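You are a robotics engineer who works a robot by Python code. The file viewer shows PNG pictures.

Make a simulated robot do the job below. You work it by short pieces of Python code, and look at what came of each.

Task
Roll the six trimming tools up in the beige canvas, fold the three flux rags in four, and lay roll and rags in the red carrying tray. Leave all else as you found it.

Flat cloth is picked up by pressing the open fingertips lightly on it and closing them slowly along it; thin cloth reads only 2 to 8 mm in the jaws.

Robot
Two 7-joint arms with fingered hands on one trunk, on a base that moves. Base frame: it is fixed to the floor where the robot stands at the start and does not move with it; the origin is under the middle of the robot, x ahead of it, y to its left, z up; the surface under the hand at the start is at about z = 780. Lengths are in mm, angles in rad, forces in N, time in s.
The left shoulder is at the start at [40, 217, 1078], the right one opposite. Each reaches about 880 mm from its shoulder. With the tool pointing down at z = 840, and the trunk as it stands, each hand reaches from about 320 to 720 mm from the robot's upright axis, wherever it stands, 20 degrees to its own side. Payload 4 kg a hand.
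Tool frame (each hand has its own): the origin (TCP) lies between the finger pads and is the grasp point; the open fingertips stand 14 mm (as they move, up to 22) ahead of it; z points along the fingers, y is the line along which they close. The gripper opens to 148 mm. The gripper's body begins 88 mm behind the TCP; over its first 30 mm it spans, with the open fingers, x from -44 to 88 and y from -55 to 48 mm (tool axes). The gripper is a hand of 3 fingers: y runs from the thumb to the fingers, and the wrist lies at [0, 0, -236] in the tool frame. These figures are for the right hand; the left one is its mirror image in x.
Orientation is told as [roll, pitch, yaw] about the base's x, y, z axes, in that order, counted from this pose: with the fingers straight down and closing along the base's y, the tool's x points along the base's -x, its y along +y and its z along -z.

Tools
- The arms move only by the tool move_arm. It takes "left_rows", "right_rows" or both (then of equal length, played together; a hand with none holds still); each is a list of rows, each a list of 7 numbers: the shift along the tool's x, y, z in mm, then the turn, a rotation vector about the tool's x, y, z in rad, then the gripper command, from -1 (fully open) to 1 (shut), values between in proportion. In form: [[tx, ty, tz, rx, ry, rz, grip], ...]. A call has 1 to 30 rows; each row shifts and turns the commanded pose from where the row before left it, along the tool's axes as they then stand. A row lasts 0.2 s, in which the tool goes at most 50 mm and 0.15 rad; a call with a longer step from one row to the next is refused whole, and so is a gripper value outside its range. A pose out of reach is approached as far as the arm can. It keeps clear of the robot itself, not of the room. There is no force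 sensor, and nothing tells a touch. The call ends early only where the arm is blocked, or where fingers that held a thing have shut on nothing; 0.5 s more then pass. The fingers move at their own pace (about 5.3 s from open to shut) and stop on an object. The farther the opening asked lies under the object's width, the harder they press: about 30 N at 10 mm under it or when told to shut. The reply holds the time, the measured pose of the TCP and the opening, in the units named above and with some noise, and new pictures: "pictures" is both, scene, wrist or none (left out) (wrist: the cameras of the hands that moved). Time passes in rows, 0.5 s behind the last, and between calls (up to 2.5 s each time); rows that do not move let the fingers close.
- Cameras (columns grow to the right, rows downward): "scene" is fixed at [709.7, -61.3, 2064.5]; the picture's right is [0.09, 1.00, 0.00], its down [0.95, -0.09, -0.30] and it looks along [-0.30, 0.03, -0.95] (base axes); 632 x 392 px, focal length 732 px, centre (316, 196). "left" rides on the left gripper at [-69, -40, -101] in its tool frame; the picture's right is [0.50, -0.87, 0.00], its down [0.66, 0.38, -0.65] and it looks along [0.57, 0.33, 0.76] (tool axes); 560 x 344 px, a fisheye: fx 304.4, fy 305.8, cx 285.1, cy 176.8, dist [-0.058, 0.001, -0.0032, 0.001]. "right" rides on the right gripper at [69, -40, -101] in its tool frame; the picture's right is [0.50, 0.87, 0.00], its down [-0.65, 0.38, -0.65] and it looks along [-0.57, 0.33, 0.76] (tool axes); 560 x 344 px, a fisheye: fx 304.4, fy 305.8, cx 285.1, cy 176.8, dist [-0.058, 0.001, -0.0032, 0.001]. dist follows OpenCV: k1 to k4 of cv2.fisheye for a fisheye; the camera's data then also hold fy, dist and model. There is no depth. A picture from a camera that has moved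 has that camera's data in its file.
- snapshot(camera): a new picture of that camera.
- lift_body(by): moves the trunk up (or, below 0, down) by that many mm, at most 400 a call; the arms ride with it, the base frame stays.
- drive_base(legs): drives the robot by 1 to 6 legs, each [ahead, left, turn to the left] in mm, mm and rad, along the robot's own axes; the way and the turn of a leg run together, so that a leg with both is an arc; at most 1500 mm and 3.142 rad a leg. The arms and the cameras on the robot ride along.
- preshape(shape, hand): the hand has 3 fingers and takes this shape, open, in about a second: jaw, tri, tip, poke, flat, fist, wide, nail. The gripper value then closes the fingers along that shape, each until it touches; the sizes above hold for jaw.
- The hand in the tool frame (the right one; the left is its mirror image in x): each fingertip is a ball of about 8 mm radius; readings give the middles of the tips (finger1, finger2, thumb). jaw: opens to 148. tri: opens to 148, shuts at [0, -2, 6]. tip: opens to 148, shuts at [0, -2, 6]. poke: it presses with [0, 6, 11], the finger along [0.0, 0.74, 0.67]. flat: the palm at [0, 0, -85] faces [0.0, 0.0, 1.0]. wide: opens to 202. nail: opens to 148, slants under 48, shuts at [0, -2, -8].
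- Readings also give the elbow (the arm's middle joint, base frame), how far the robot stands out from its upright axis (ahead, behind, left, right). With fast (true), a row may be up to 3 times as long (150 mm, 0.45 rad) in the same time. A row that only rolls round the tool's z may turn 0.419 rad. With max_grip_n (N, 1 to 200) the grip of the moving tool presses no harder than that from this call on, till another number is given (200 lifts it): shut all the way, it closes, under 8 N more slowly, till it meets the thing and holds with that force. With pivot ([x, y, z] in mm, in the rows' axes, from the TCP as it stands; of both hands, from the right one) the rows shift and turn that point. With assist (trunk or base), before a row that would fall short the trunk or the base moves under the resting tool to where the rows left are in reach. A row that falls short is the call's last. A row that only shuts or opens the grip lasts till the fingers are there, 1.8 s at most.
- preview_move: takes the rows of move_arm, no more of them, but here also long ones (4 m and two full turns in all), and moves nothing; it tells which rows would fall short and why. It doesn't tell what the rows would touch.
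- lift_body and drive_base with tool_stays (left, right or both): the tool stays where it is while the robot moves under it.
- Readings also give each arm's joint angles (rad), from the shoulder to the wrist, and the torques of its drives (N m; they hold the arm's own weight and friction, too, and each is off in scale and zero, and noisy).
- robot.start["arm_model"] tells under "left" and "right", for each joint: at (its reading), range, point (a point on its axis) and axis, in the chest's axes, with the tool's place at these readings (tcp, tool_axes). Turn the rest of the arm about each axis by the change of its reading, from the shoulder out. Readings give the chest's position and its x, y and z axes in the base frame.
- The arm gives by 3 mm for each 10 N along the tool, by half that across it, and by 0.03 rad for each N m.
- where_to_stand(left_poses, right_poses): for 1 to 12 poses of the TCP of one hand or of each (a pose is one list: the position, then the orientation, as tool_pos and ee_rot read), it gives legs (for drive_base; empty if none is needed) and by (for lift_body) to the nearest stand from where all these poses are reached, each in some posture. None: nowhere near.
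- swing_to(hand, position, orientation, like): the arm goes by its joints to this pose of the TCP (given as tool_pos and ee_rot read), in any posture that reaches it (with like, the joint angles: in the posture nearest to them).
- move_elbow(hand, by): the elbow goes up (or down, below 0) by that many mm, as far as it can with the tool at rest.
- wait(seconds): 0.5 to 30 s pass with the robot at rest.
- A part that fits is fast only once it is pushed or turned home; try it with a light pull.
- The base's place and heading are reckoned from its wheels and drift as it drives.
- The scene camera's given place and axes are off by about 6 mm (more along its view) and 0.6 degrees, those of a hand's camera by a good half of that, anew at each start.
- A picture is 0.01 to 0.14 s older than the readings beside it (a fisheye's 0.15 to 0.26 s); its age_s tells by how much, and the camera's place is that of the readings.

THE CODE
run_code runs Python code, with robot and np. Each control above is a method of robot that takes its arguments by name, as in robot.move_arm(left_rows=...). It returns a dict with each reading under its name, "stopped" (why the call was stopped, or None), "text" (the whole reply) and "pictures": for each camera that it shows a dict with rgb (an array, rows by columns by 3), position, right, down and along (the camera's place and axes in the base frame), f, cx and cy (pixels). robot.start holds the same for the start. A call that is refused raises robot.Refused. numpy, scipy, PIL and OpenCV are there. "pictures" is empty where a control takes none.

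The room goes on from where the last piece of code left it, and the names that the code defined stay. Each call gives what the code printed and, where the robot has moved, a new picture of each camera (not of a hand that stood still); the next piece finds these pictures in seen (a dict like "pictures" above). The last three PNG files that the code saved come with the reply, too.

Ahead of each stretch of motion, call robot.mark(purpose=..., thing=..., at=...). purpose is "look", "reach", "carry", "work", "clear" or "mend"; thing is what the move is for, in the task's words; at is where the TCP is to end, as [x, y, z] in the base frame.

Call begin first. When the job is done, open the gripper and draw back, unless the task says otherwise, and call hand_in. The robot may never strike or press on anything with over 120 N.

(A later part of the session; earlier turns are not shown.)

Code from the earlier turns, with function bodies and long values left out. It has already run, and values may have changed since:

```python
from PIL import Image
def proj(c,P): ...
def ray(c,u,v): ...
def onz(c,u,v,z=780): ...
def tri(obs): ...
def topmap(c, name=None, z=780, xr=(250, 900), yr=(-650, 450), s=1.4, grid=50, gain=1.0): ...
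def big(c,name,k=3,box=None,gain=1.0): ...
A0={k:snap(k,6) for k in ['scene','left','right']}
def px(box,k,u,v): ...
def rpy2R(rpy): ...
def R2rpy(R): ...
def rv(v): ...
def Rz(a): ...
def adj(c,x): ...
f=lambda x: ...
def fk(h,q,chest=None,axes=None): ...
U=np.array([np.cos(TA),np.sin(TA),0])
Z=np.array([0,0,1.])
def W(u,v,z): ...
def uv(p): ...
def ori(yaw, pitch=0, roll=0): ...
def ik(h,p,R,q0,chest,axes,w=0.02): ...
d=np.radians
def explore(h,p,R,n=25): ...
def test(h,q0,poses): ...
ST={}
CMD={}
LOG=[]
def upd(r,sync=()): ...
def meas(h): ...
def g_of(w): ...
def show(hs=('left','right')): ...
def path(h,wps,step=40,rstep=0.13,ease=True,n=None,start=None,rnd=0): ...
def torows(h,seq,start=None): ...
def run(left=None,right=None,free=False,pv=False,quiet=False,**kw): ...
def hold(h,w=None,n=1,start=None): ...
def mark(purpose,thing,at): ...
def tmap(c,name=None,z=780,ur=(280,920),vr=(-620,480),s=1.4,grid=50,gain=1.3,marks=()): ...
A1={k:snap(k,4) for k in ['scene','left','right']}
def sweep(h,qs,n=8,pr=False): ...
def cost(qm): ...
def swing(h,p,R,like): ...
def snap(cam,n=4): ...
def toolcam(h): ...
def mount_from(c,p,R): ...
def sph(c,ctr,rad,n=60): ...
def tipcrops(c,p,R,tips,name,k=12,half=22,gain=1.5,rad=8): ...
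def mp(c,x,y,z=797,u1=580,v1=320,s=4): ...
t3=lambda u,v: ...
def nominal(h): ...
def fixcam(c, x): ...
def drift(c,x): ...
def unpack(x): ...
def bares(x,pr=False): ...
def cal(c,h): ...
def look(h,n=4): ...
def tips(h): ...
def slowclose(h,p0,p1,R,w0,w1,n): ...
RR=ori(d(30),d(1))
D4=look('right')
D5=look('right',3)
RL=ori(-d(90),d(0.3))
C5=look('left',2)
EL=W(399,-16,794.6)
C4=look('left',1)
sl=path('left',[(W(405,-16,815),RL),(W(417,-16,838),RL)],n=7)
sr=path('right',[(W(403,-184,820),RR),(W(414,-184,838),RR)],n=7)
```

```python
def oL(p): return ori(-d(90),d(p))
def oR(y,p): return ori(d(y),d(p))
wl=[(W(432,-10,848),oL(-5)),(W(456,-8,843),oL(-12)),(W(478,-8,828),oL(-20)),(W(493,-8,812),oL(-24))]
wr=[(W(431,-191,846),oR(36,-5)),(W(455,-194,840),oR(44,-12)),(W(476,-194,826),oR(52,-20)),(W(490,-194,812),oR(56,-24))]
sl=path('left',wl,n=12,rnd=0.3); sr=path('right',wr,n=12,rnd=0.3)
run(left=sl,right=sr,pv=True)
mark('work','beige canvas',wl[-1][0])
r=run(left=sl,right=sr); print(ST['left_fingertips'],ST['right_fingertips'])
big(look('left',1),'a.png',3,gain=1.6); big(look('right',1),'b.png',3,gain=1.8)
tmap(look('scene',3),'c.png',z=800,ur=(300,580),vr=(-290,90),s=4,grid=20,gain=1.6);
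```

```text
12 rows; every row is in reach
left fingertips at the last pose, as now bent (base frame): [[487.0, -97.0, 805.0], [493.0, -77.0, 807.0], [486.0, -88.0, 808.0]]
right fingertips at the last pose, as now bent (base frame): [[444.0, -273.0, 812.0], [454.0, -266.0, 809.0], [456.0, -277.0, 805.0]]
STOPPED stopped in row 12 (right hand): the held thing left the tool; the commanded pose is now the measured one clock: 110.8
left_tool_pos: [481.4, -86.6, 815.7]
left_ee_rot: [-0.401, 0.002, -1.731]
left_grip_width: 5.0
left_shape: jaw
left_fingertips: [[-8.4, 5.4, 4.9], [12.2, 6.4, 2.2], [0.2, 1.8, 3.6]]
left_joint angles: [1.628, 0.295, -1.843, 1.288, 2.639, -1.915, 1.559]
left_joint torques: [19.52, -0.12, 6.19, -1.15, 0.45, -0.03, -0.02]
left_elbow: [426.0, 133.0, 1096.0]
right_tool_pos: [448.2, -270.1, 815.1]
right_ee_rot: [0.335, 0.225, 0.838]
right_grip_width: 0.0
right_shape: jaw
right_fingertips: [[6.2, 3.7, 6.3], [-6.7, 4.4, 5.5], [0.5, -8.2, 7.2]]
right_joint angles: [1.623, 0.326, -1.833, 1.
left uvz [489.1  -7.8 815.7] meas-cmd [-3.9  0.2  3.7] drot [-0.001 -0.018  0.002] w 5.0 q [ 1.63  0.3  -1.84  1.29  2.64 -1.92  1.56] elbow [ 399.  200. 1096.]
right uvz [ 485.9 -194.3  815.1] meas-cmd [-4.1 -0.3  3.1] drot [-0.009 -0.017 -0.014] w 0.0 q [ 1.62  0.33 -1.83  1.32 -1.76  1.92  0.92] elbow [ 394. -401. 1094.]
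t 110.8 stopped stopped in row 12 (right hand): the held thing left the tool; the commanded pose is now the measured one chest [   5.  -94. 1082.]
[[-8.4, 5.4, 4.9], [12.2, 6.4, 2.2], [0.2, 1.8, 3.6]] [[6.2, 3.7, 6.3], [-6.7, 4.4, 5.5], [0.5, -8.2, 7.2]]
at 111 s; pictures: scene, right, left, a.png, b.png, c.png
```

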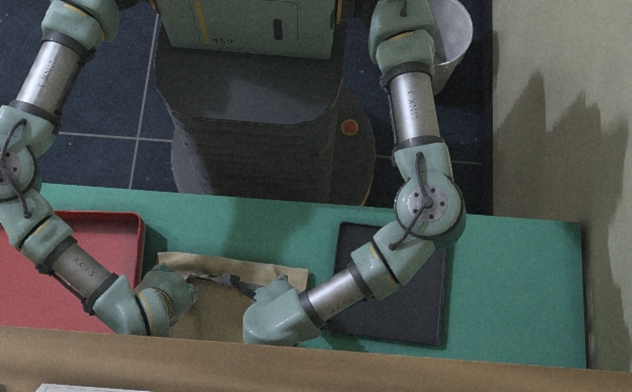

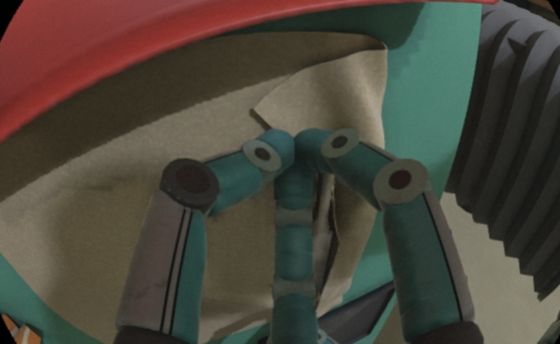

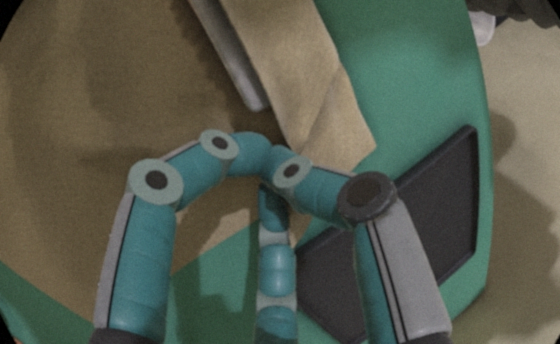

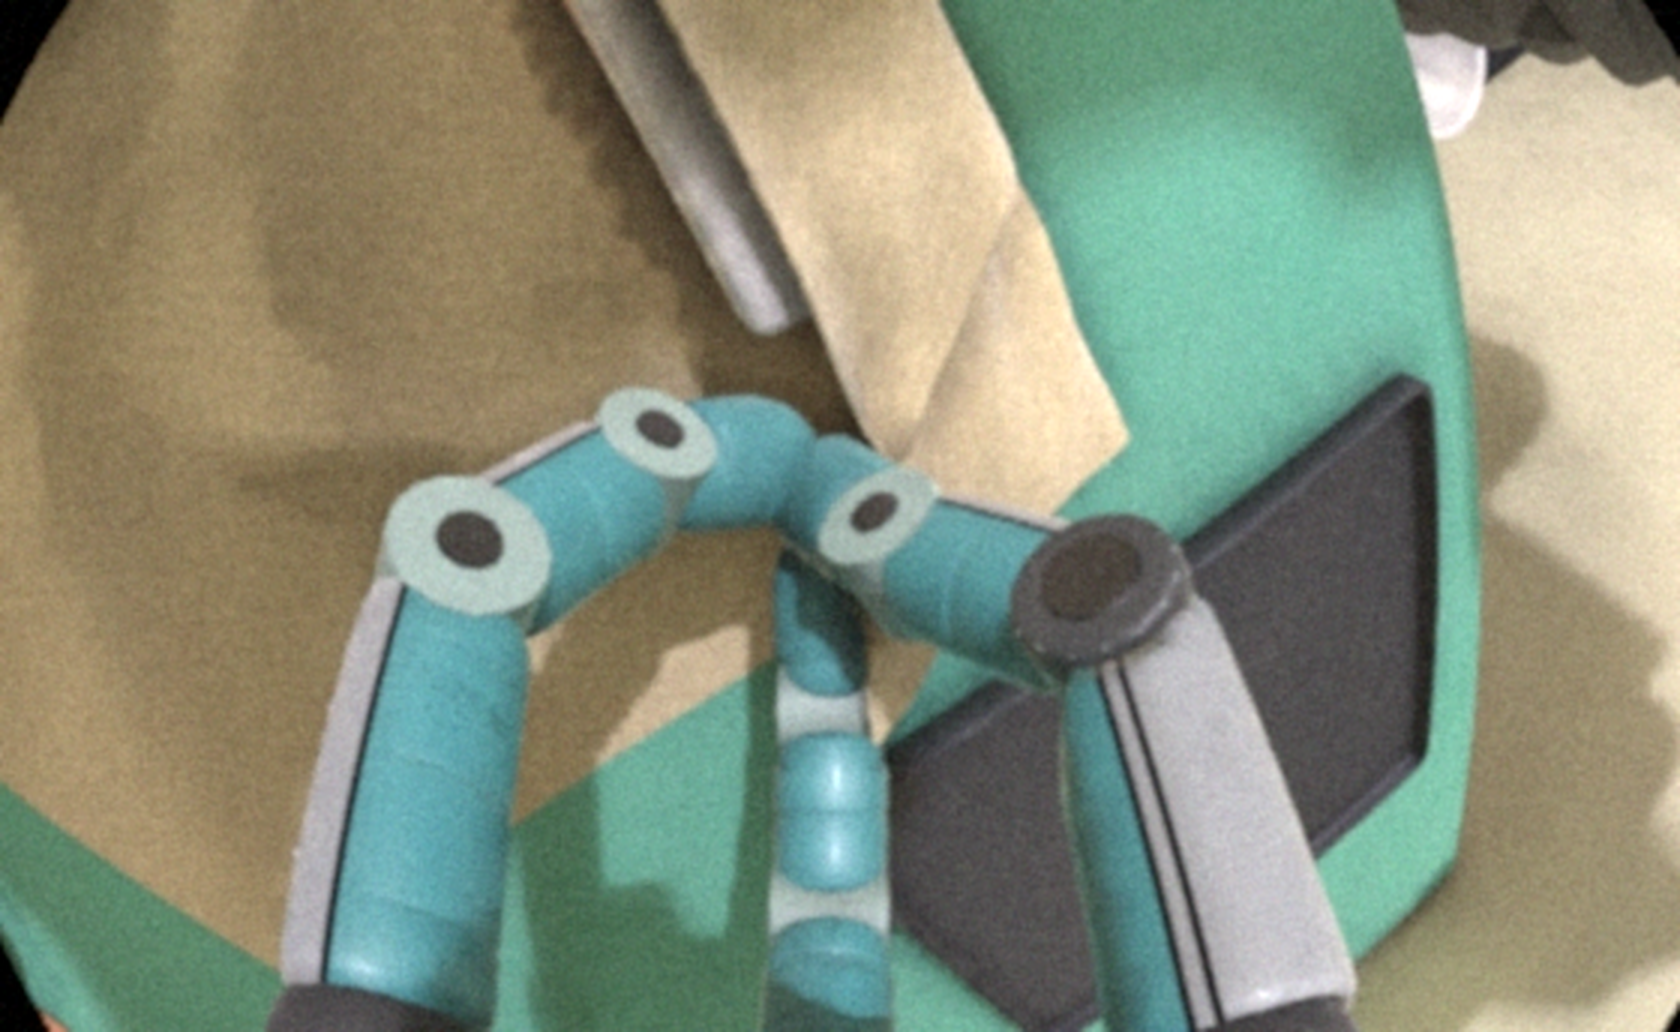

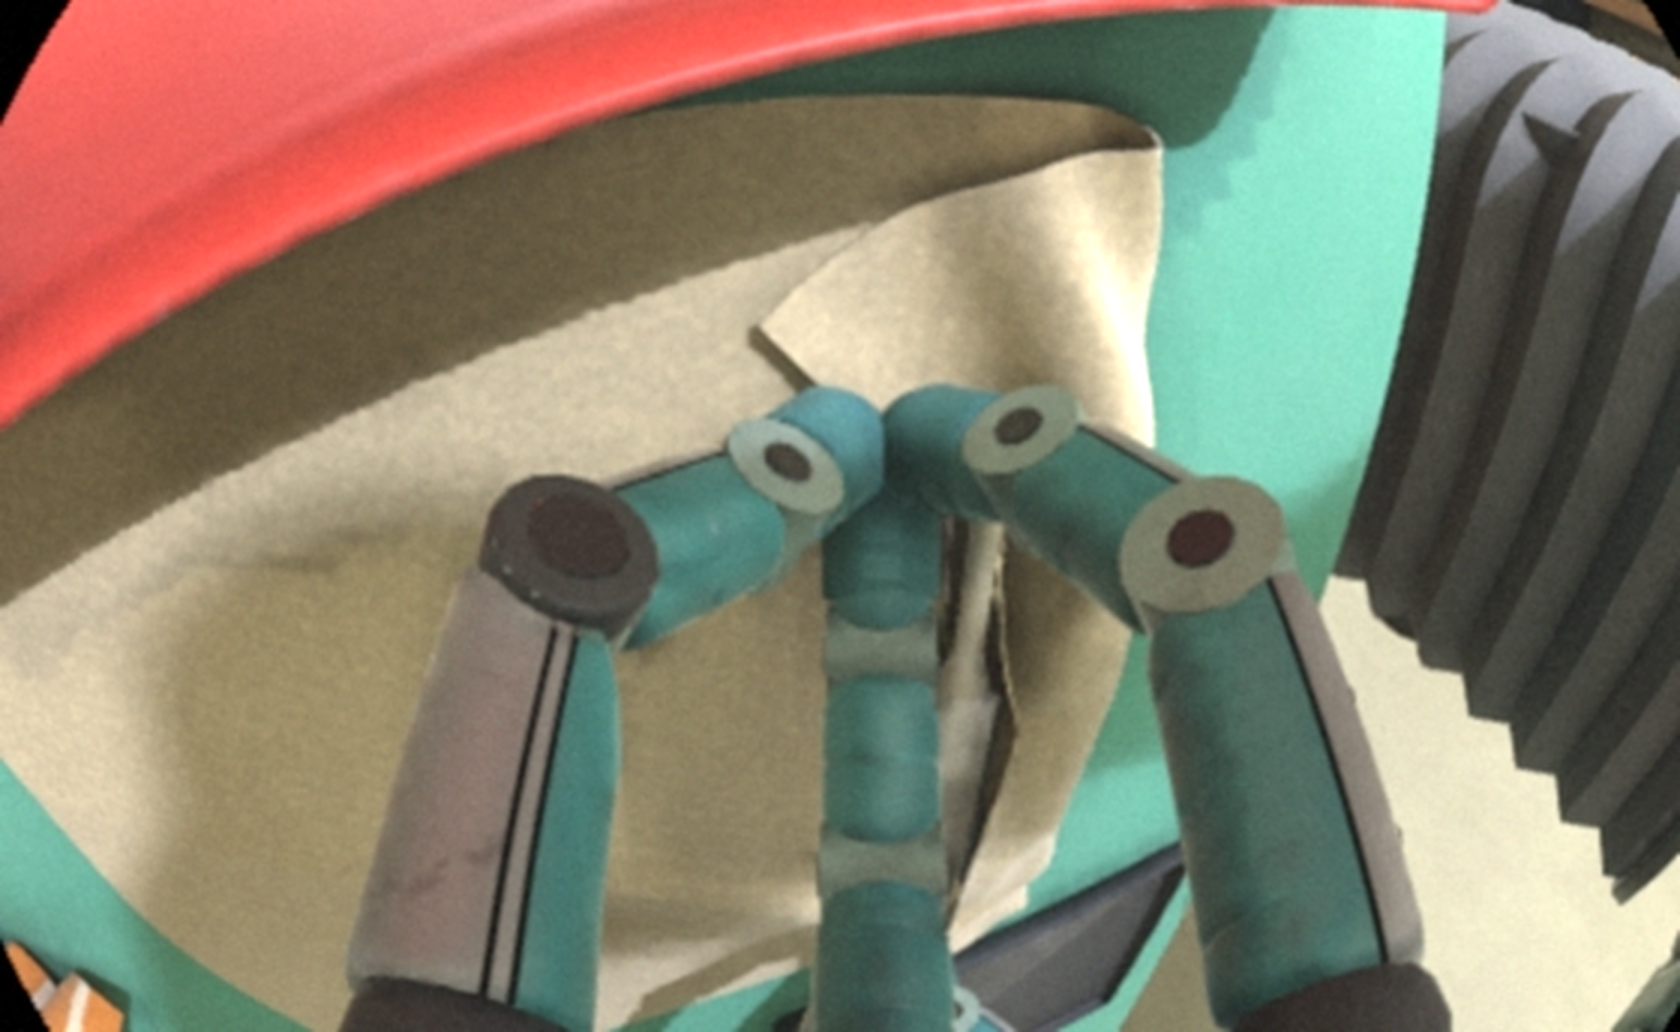

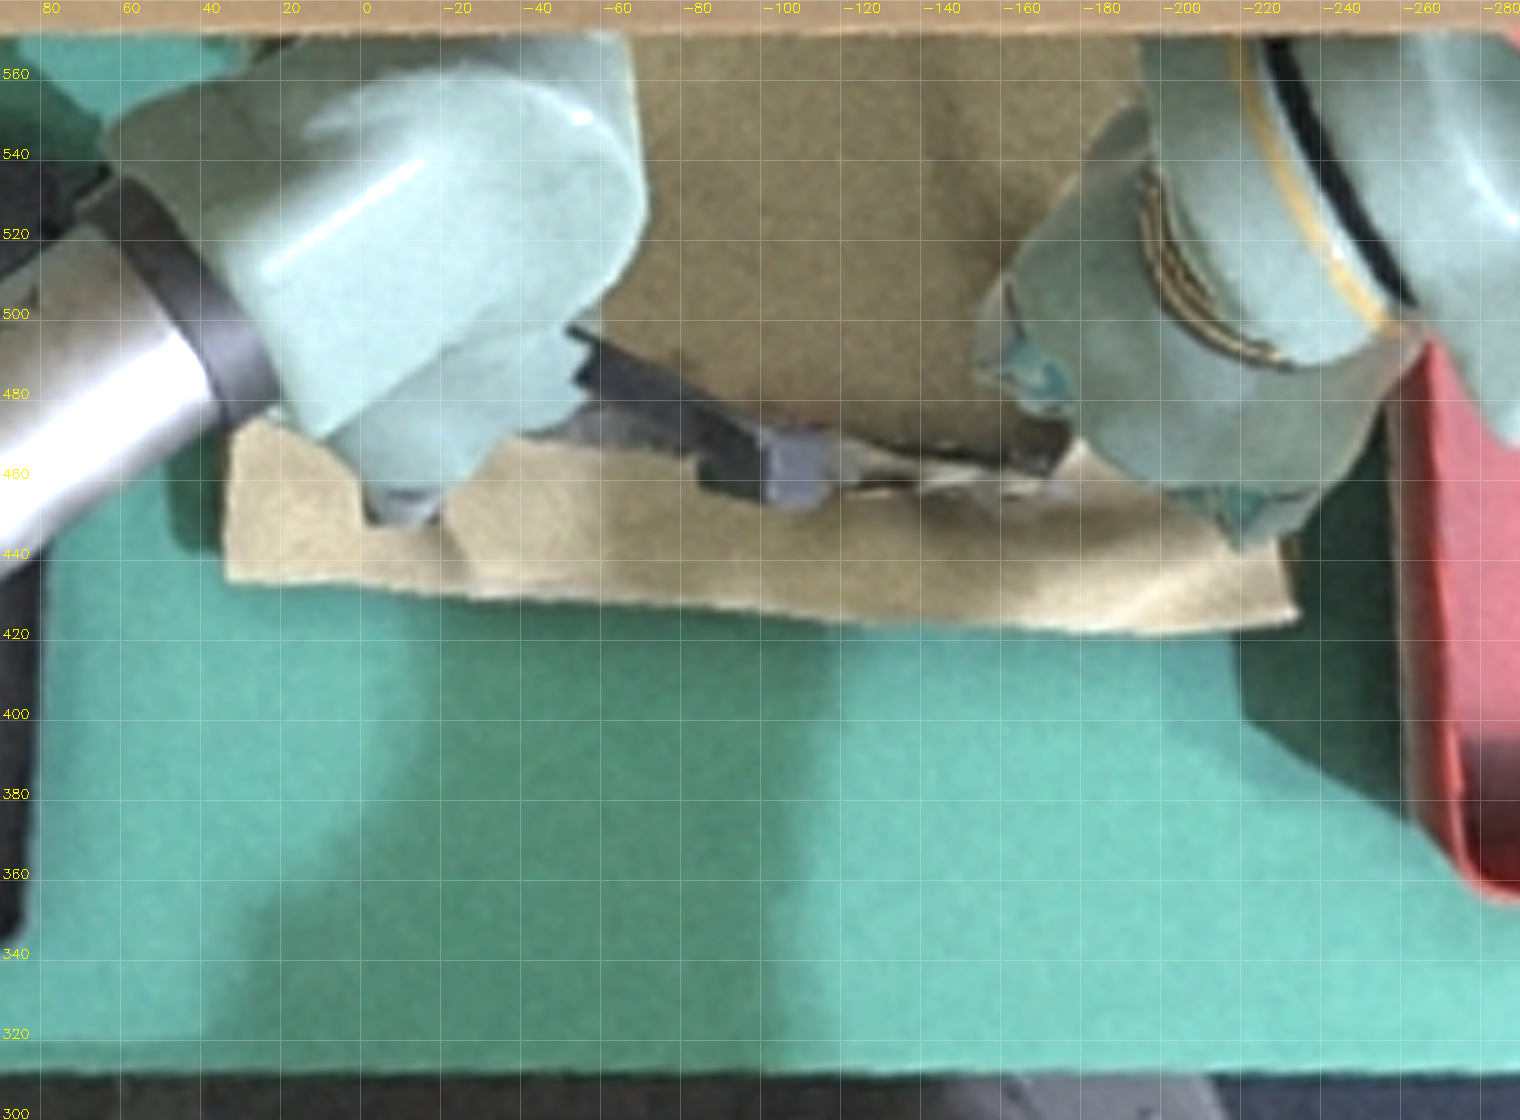

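```python
mark('mend','beige canvas',W(468,-160,845))
sr=path('right',[(W(478,-185,835),oR(70,-18),36),(W(468,-165,850),oR(90,-10),36)],n=8)
run(right=sr,pv=True)
r=run(right=sr,free=True); print(ST['left_fingertips'],ST['right_fingertips'])
E0=look('left',3); F0=look('right',3)
big(F0,'a.png',3,gain=1.8)
Image.fromarray(np.vstack([tmap(c,z=806,ur=(400,530),vr=(-250,50),s=4.5,grid=20,gain=1.8) for c in (E0,F0)])).save('b.png')
```

```text
8 rows; every row is in reach
right fingertips at the last pose, as now bent (base frame): [[429.0, -244.0, 845.0], [431.0, -232.0, 845.0], [441.0, -239.0, 842.0]]
right uvz [ 468.  -164.6  849.9] meas-cmd [-0.   0.4 -0.1] drot [-0.001  0.004 -0.001] w 36.0 q [ 1.71  0.37 -1.78  1.64 -1.83  1.77  0.68] elbow [ 387. -415. 1126.]
t 112.9 stopped None chest [   6.  -94. 1082.]
[[-8.4, 5.4, 4.9], [12.2, 6.4, 2.2], [0.2, 1.8, 3.6]] [[23.6, 13.4, 6.4], [-21.3, 12.8, 5.6], [0.0, -26.1, 6.4]]
at 113 s; pictures: scene, right, a.png, b.png
```

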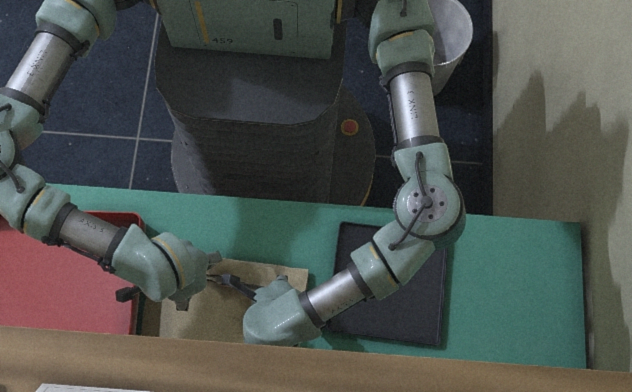

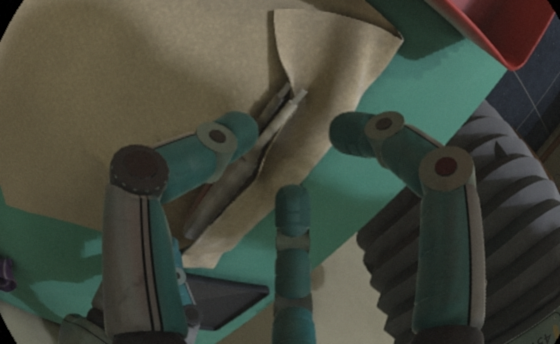

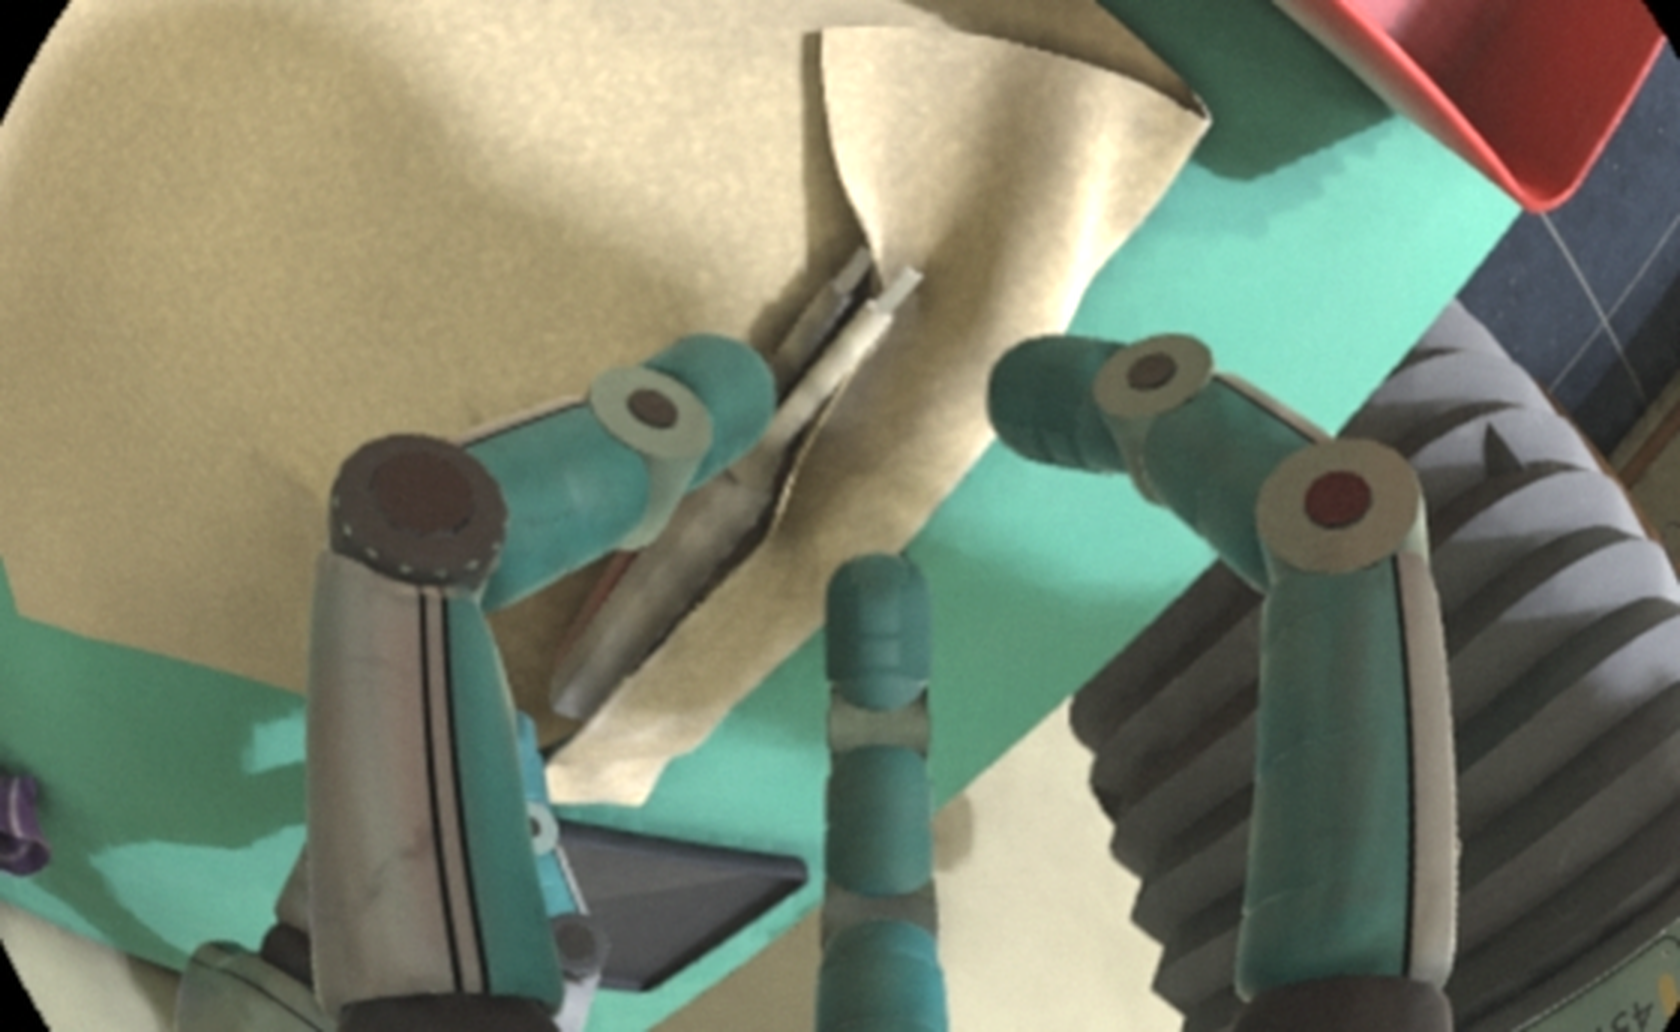

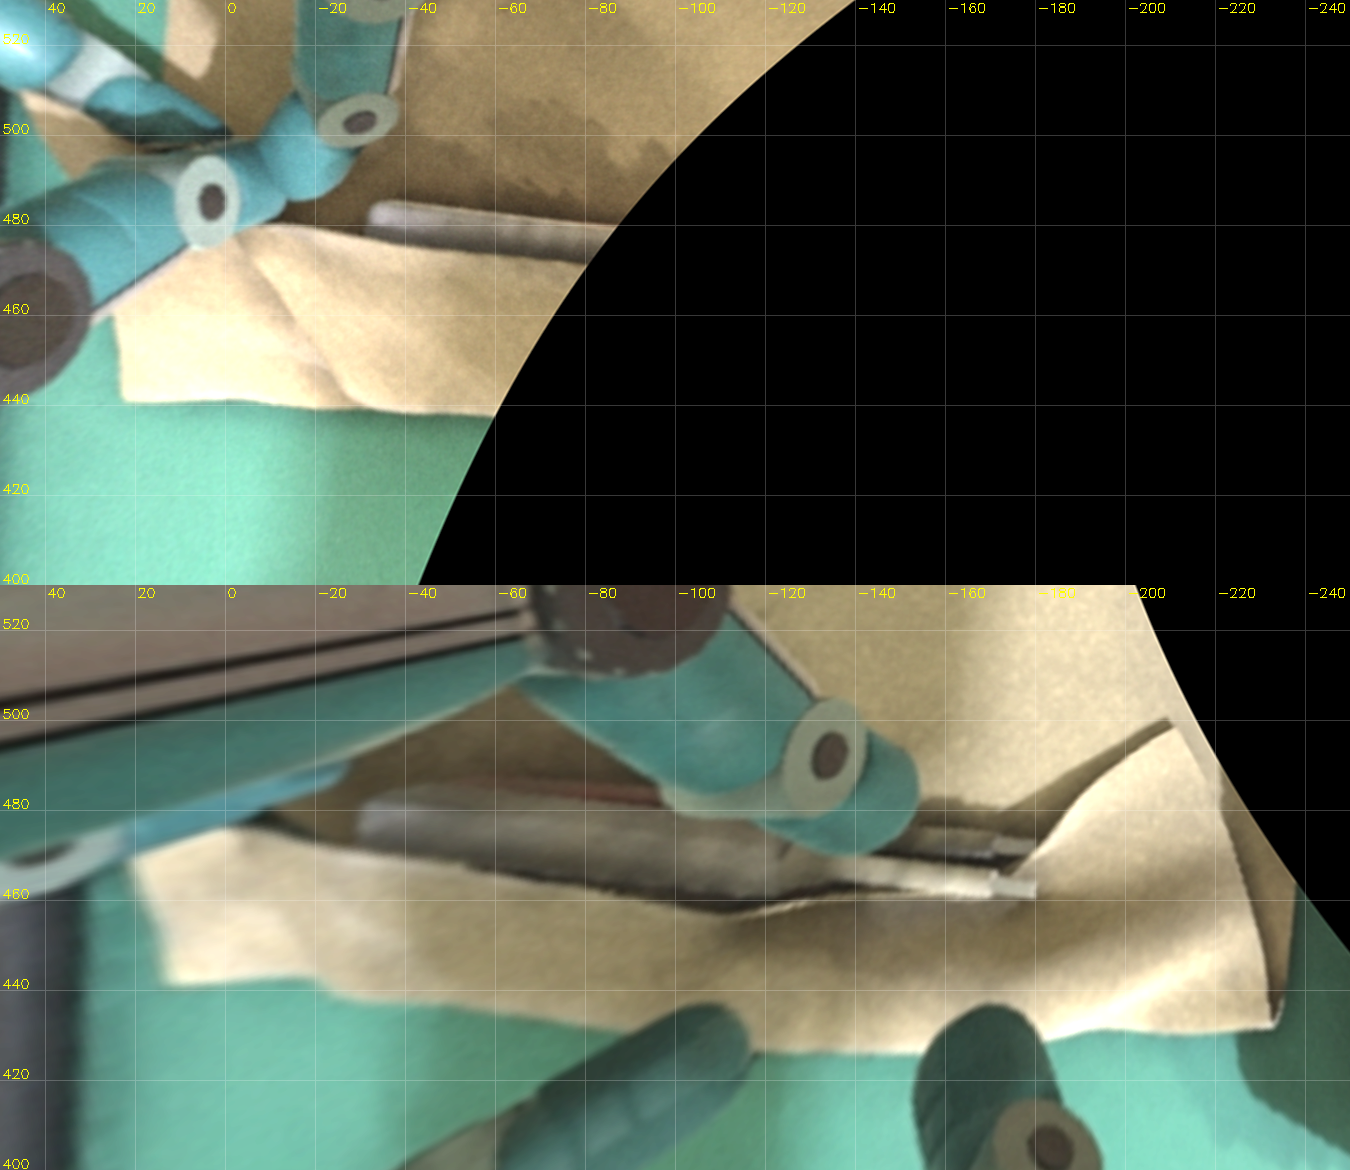

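```python
# previous right view (pose from the log)
prev=[l for l in LOG if l.get('stopped') and 'right hand' in l['stopped']][-1]
def camat(h,p,R):
    c=nominal(h); c['position']=np.array(p)+R@c['position']
    for k in('right','down','along'): c[k]=R@c[k]
    return cal(c,h)
Fp=camat('right',prev['right_tool_pos'],rpy2R(prev['right_ee_rot']))
for n,a,b in(('corner',(757,327),(824,30)),('fold',(1160,148),(1210,120))):
    p,e=tri([(Fp,*t3(*a)),(F0,*t3(*b))]); print(n,uv(p).round(1),e)
S6=look('scene',4)
tmap(S6,'a.png',z=795,ur=(400,540),vr=(-260,60),s=4.5,grid=20,gain=1.6)
tmap(F0,'b.png',z=788,ur=(400,540),vr=(-260,-100),s=7,grid=10,gain=1.6);
```

```text
corner [ 491.9 -207.   779.8] [0.2633802126447871, 0.2633802126447869]
fold [ 427.9 -233.2  801. ] [0.5541502586792955, 0.5541502586792354]
at 113 s; pictures: a.png, b.png
```

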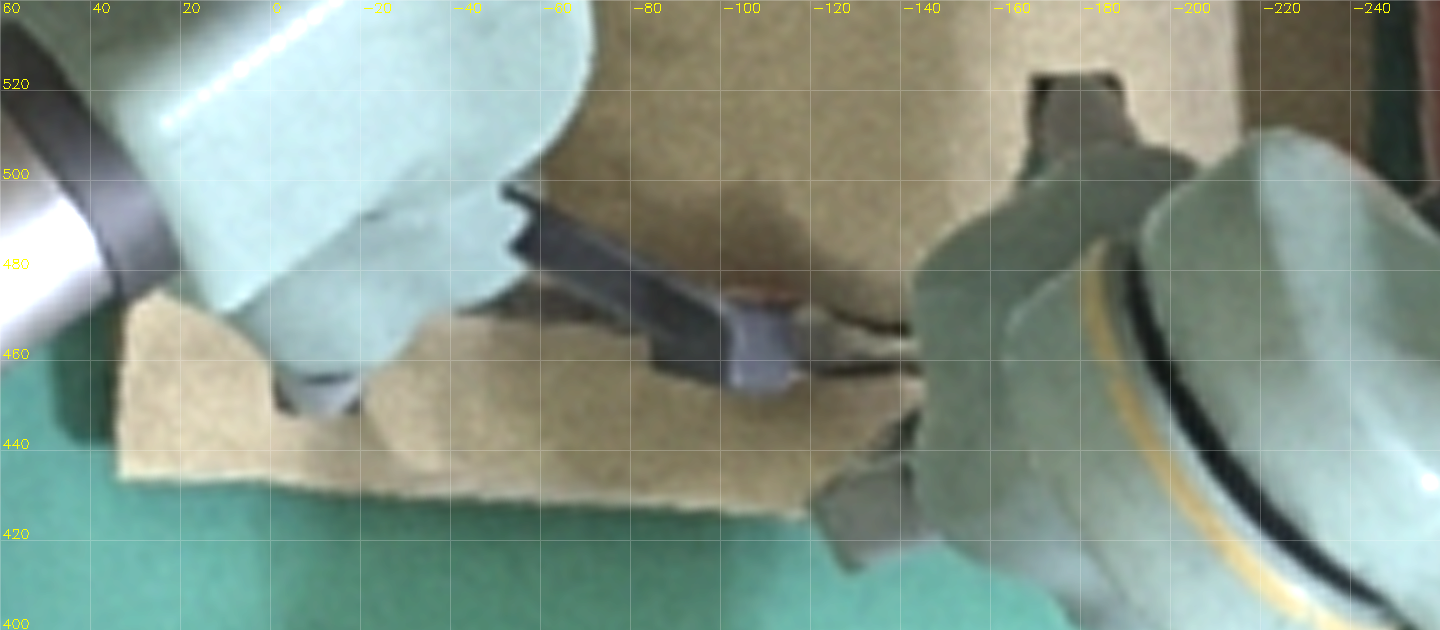

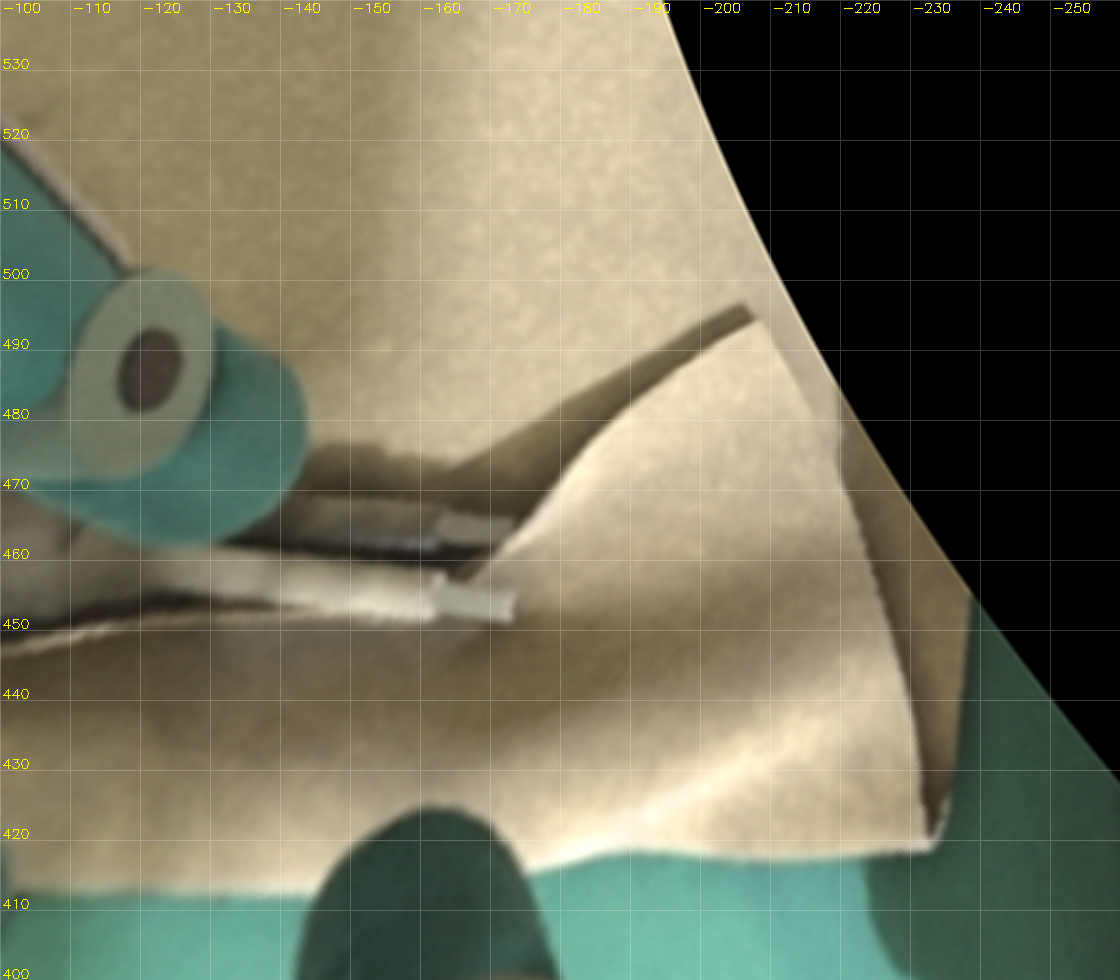

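```python
S0c=cal(A0['scene'],'scene'); R1c=cal(A1['right'],'right')
ims=[]
for z in (815,825,835):
    ims.append(np.hstack([tmap(c,z=z,ur=(330,680),vr=(-330,-210),s=1.6,grid=20,gain=1.3) for c in (S0c,F0,R1c,Fp,D5)]))
Image.fromarray(np.vstack(ims)).save('a.png')
```

```text
Traceback (most recent call last):
  File "code48", line 5, in <module>
    ims.append(np.hstack([tmap(c,z=z,ur=(330,680),vr=(-330,-210),s=1.6,grid=20,gain=1.3) for c in (S0c,F0,R1c,Fp,D5)]))
                          ~~~~^^^^^^^^^^^^^^^^^^^^^^^^^^^^^^^^^^^^^^^^^^^^^^^^^^^^^^^^^^
  File "code9", line 7, in tmap
    im=cv2.remap(c['rgb'],q[...,0],q[...,1],cv2.INTER_CUBIC)
                 ~^^^^^^^
KeyError: 'rgb'
at 113 s; pictures: none, as the robot has not moved
```

```python
ims=[]
for z in (820,835):
    ims.append(np.hstack([tmap(c,z=z,ur=(330,680),vr=(-330,-210),s=2,grid=20,gain=1.3) for c in (S0c,F0,R1c,D5,D4)]))
Image.fromarray(np.vstack(ims)).save('a.png')
```

```text
at 113 s; pictures: a.png
```

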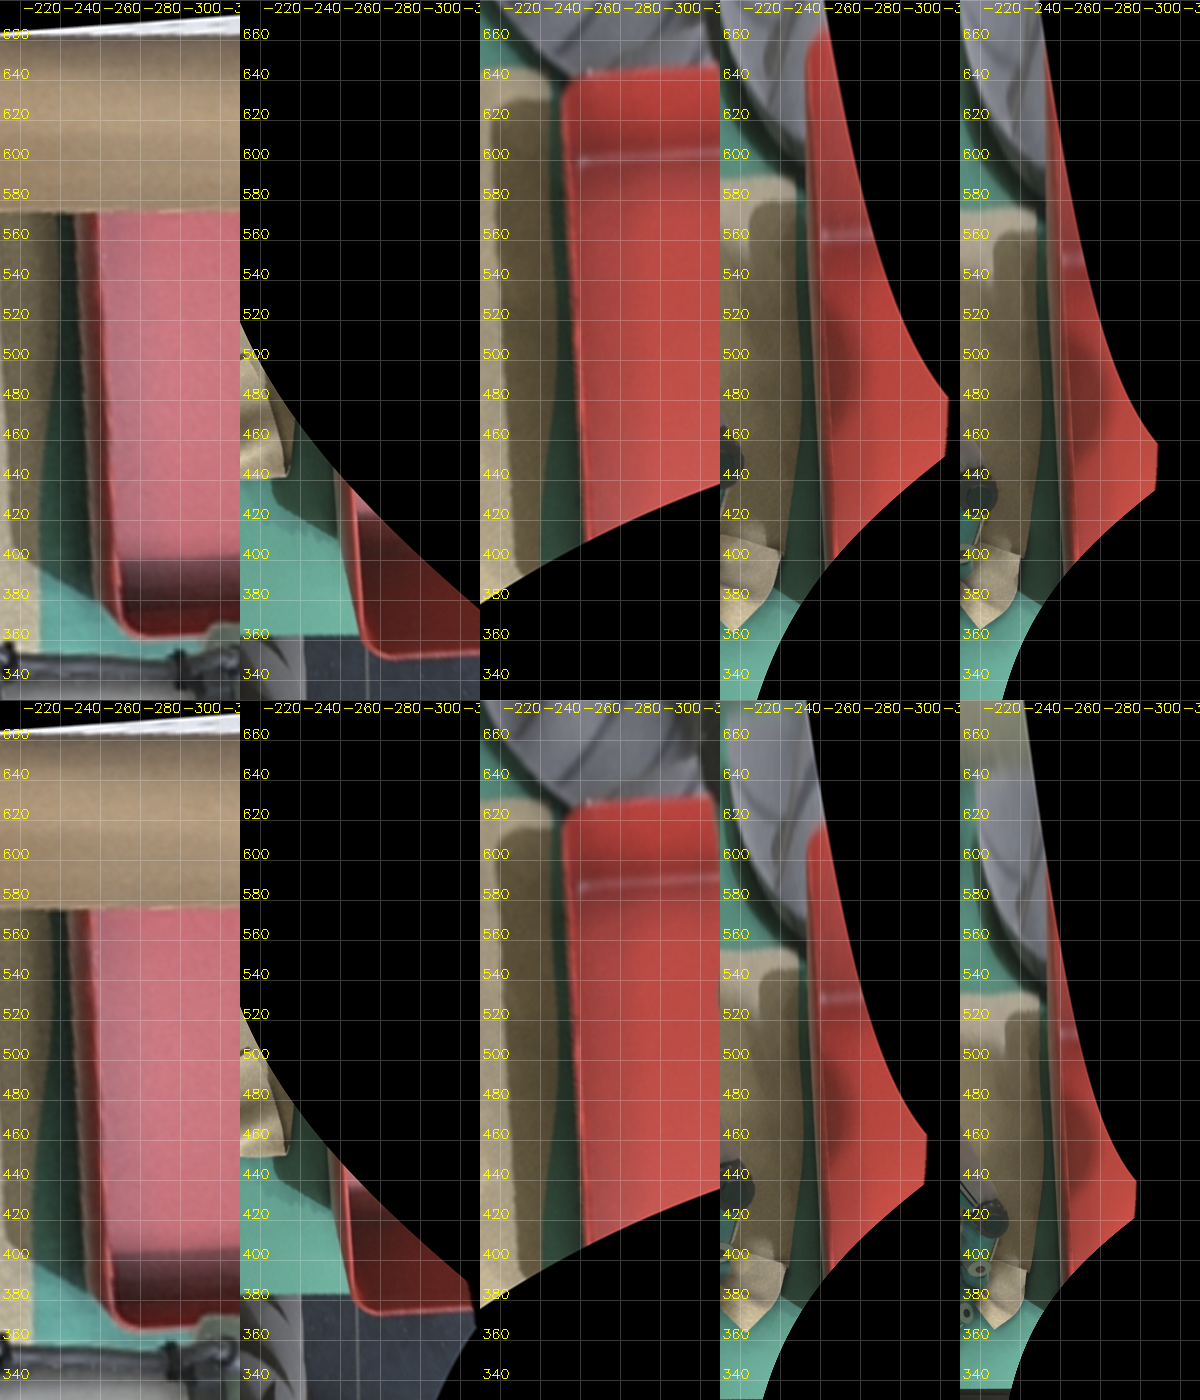

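```python
RR=oR(60,0); ER=W(481,-200,796.2)
mark('mend','beige canvas',ER)
sr=path('right',[(ER+Z*35,RR,36),(ER,RR,36)],n=8,rnd=0.6)
r=run(right=sr); print(tips('right').round(1))
F1=look('right',1)
sr=path('right',[(ER-Z*0.4,RR,0)],n=8,ease=False); sr+=hold('right',0,1,sr[-1])
r=run(right=sr,max_grip_n=15); print(ST['right_fingertips'])
big(F1,'a.png',2,gain=1.8); big(look('right',1),'b.png',3,gain=1.8)
```

```text
right uvz [ 480.9 -200.2  796.2] meas-cmd [-0.1 -0.2  0. ] drot [ 0.002 -0.001 -0.   ] w 36.0 q [ 1.6   0.48 -1.77  1.8  -2.09  1.65  1.34] elbow [ 375. -455. 1088.]
t 115.0 stopped None chest [   5.  -94. 1082.]
[[ 457.5 -213.9  789.8]
 [ 480.5 -175.3  790.6]
 [ 503.5 -213.2  789.8]]
right uvz [ 481.5 -199.7  797.2] meas-cmd [0.5 0.3 1.4] drot [ 0.001 -0.003 -0.   ] w 0.0 q [ 1.6   0.48 -1.77  1.8  -2.09  1.65  1.34] elbow [ 375. -455. 1088.]
t 118.8 stopped None chest [   5.  -94. 1082.]
[[6.7, 4.2, 6.1], [-5.9, 5.5, 7.6], [0.0, -3.1, 6.9]]
at 119 s; pictures: scene, right, a.png, b.png
```

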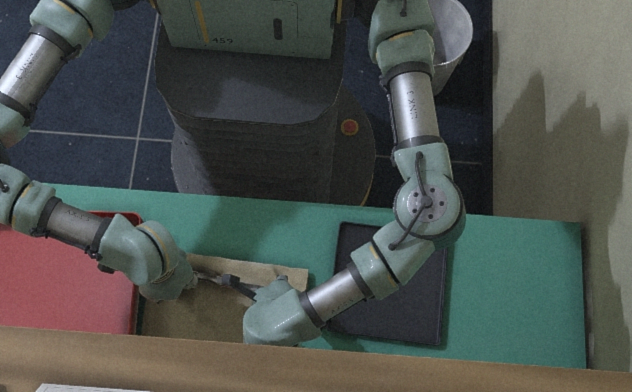

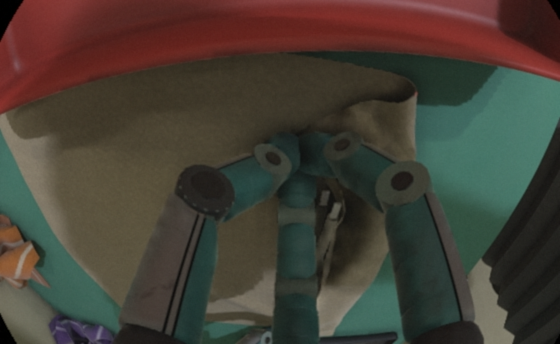

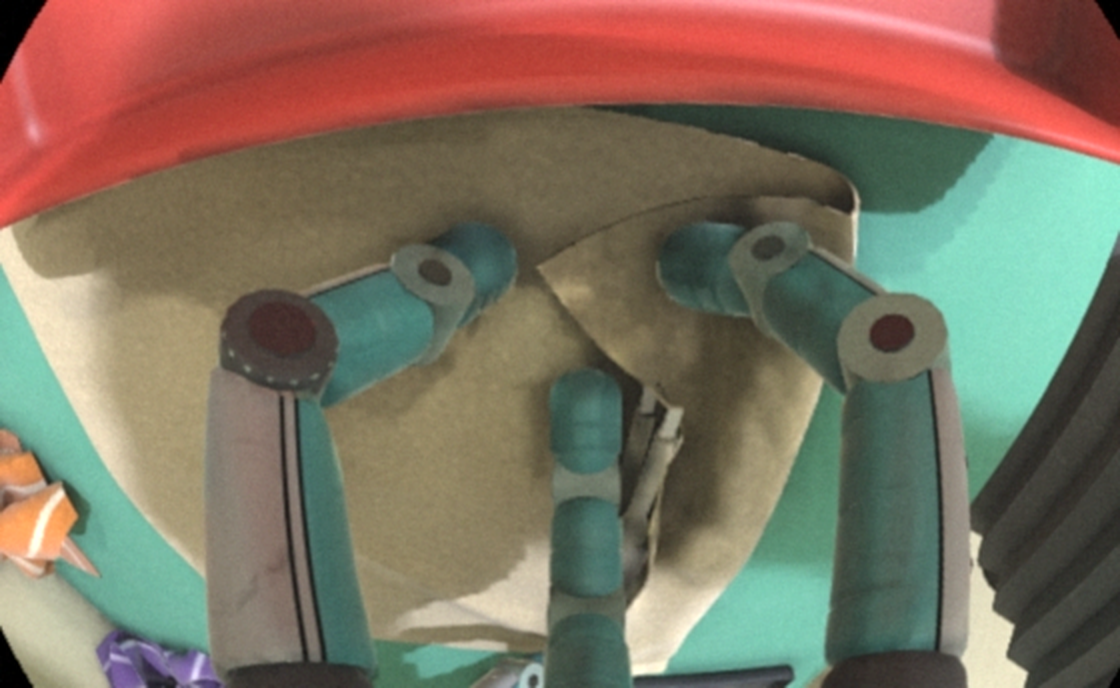

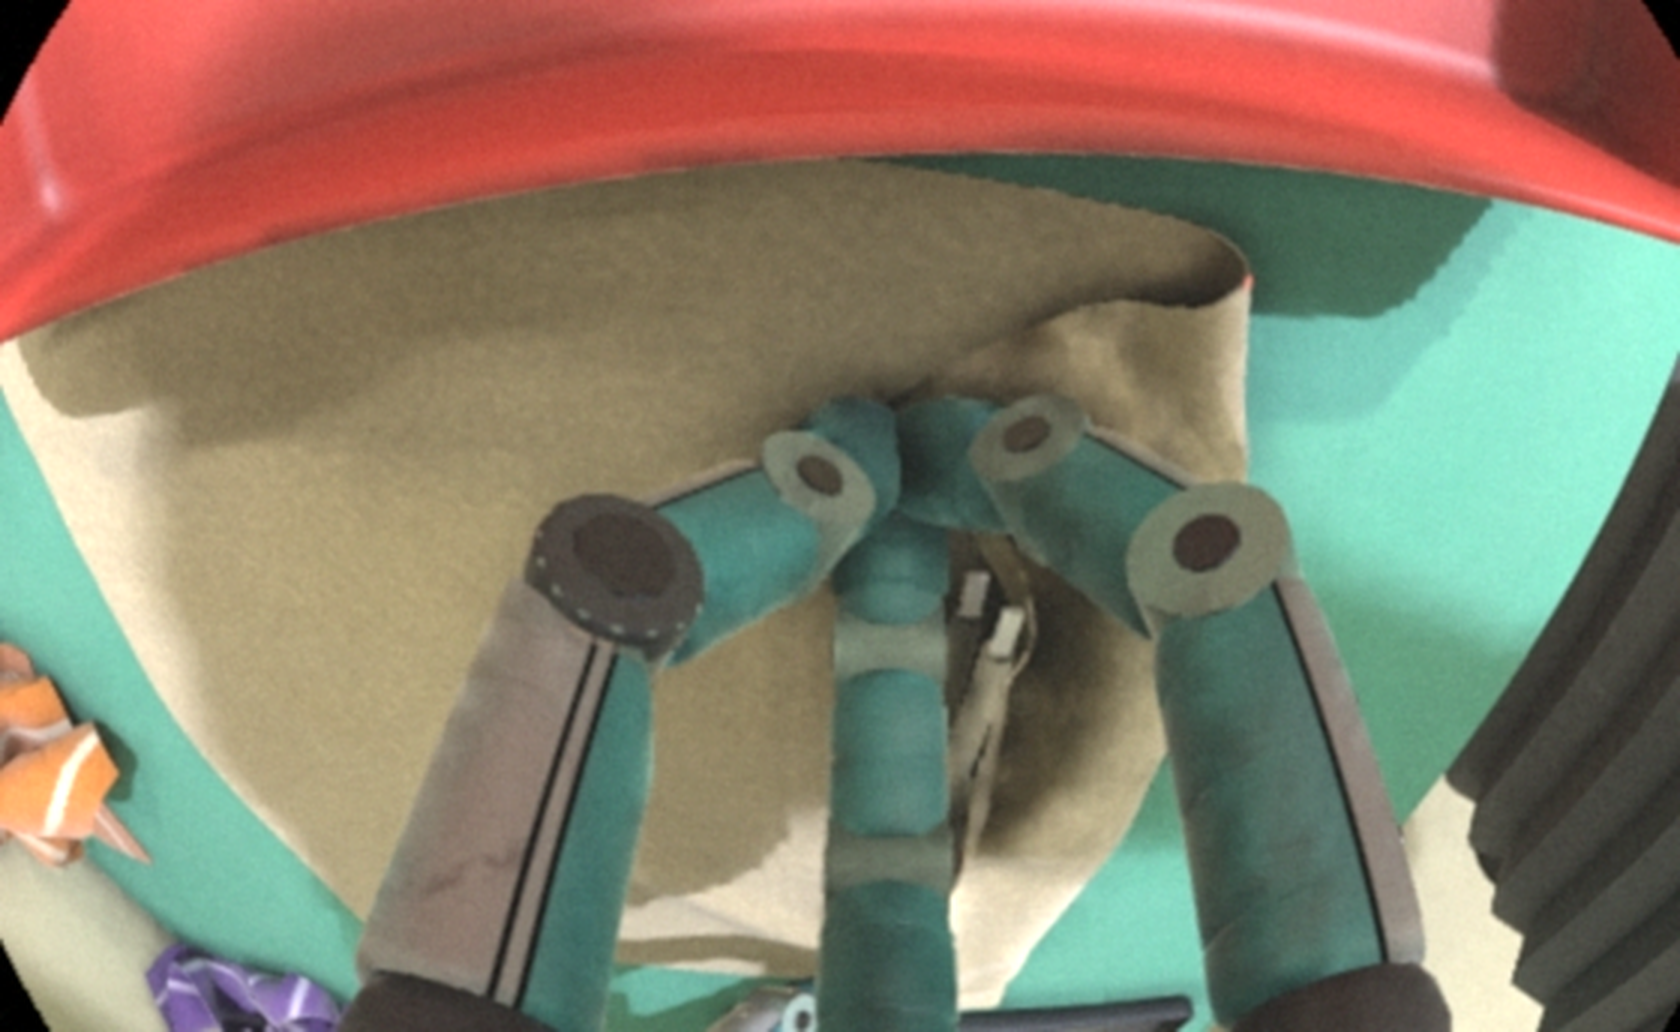

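```python
mark('work','beige canvas',W(468,-208,836))
sr=path('right',[(W(476,-204,815),oR(60,-3)),(W(468,-208,836),oR(60,-8))],n=6)
sl=path('left',[(W(474,-5,834),oL(-15))],n=6)
r=run(left=sl,right=sr); print(ST['left_fingertips'],ST['right_fingertips'])
big(look('left',1),'a.png',2,gain=1.6); big(look('right',1),'b.png',3,gain=1.8)
tmap(look('scene',3),'c.png',z=805,ur=(400,540),vr=(-260,60),s=4.5,grid=20,gain=1.6);
```

```text
left uvz [474.4  -5.  834.3] meas-cmd [ 0.4 -0.   0.3] drot [ 0.005 -0.003  0.003] w 5.0 q [ 1.7   0.38 -1.83  1.55  2.48 -1.78  1.67] elbow [ 389.  230. 1118.]
right uvz [ 468.1 -208.6  835.8] meas-cmd [ 0.1 -0.6 -0.2] drot [ 0.002 -0.003 -0.001] w 0.0 q [ 1.67  0.49 -1.75  1.73 -1.92  1.77  1.18] elbow [ 374. -458. 1112.]
t 120.6 stopped None chest [   5.  -94. 1082.]
[[-8.4, 5.4, 4.9], [12.2, 6.4, 2.2], [0.2, 1.8, 3.6]] [[6.6, 4.5, 6.1], [-7.0, 4.2, 6.8], [-0.3, -5.9, 5.8]]
at 121 s; pictures: scene, right, left, a.png, b.png, c.png
```

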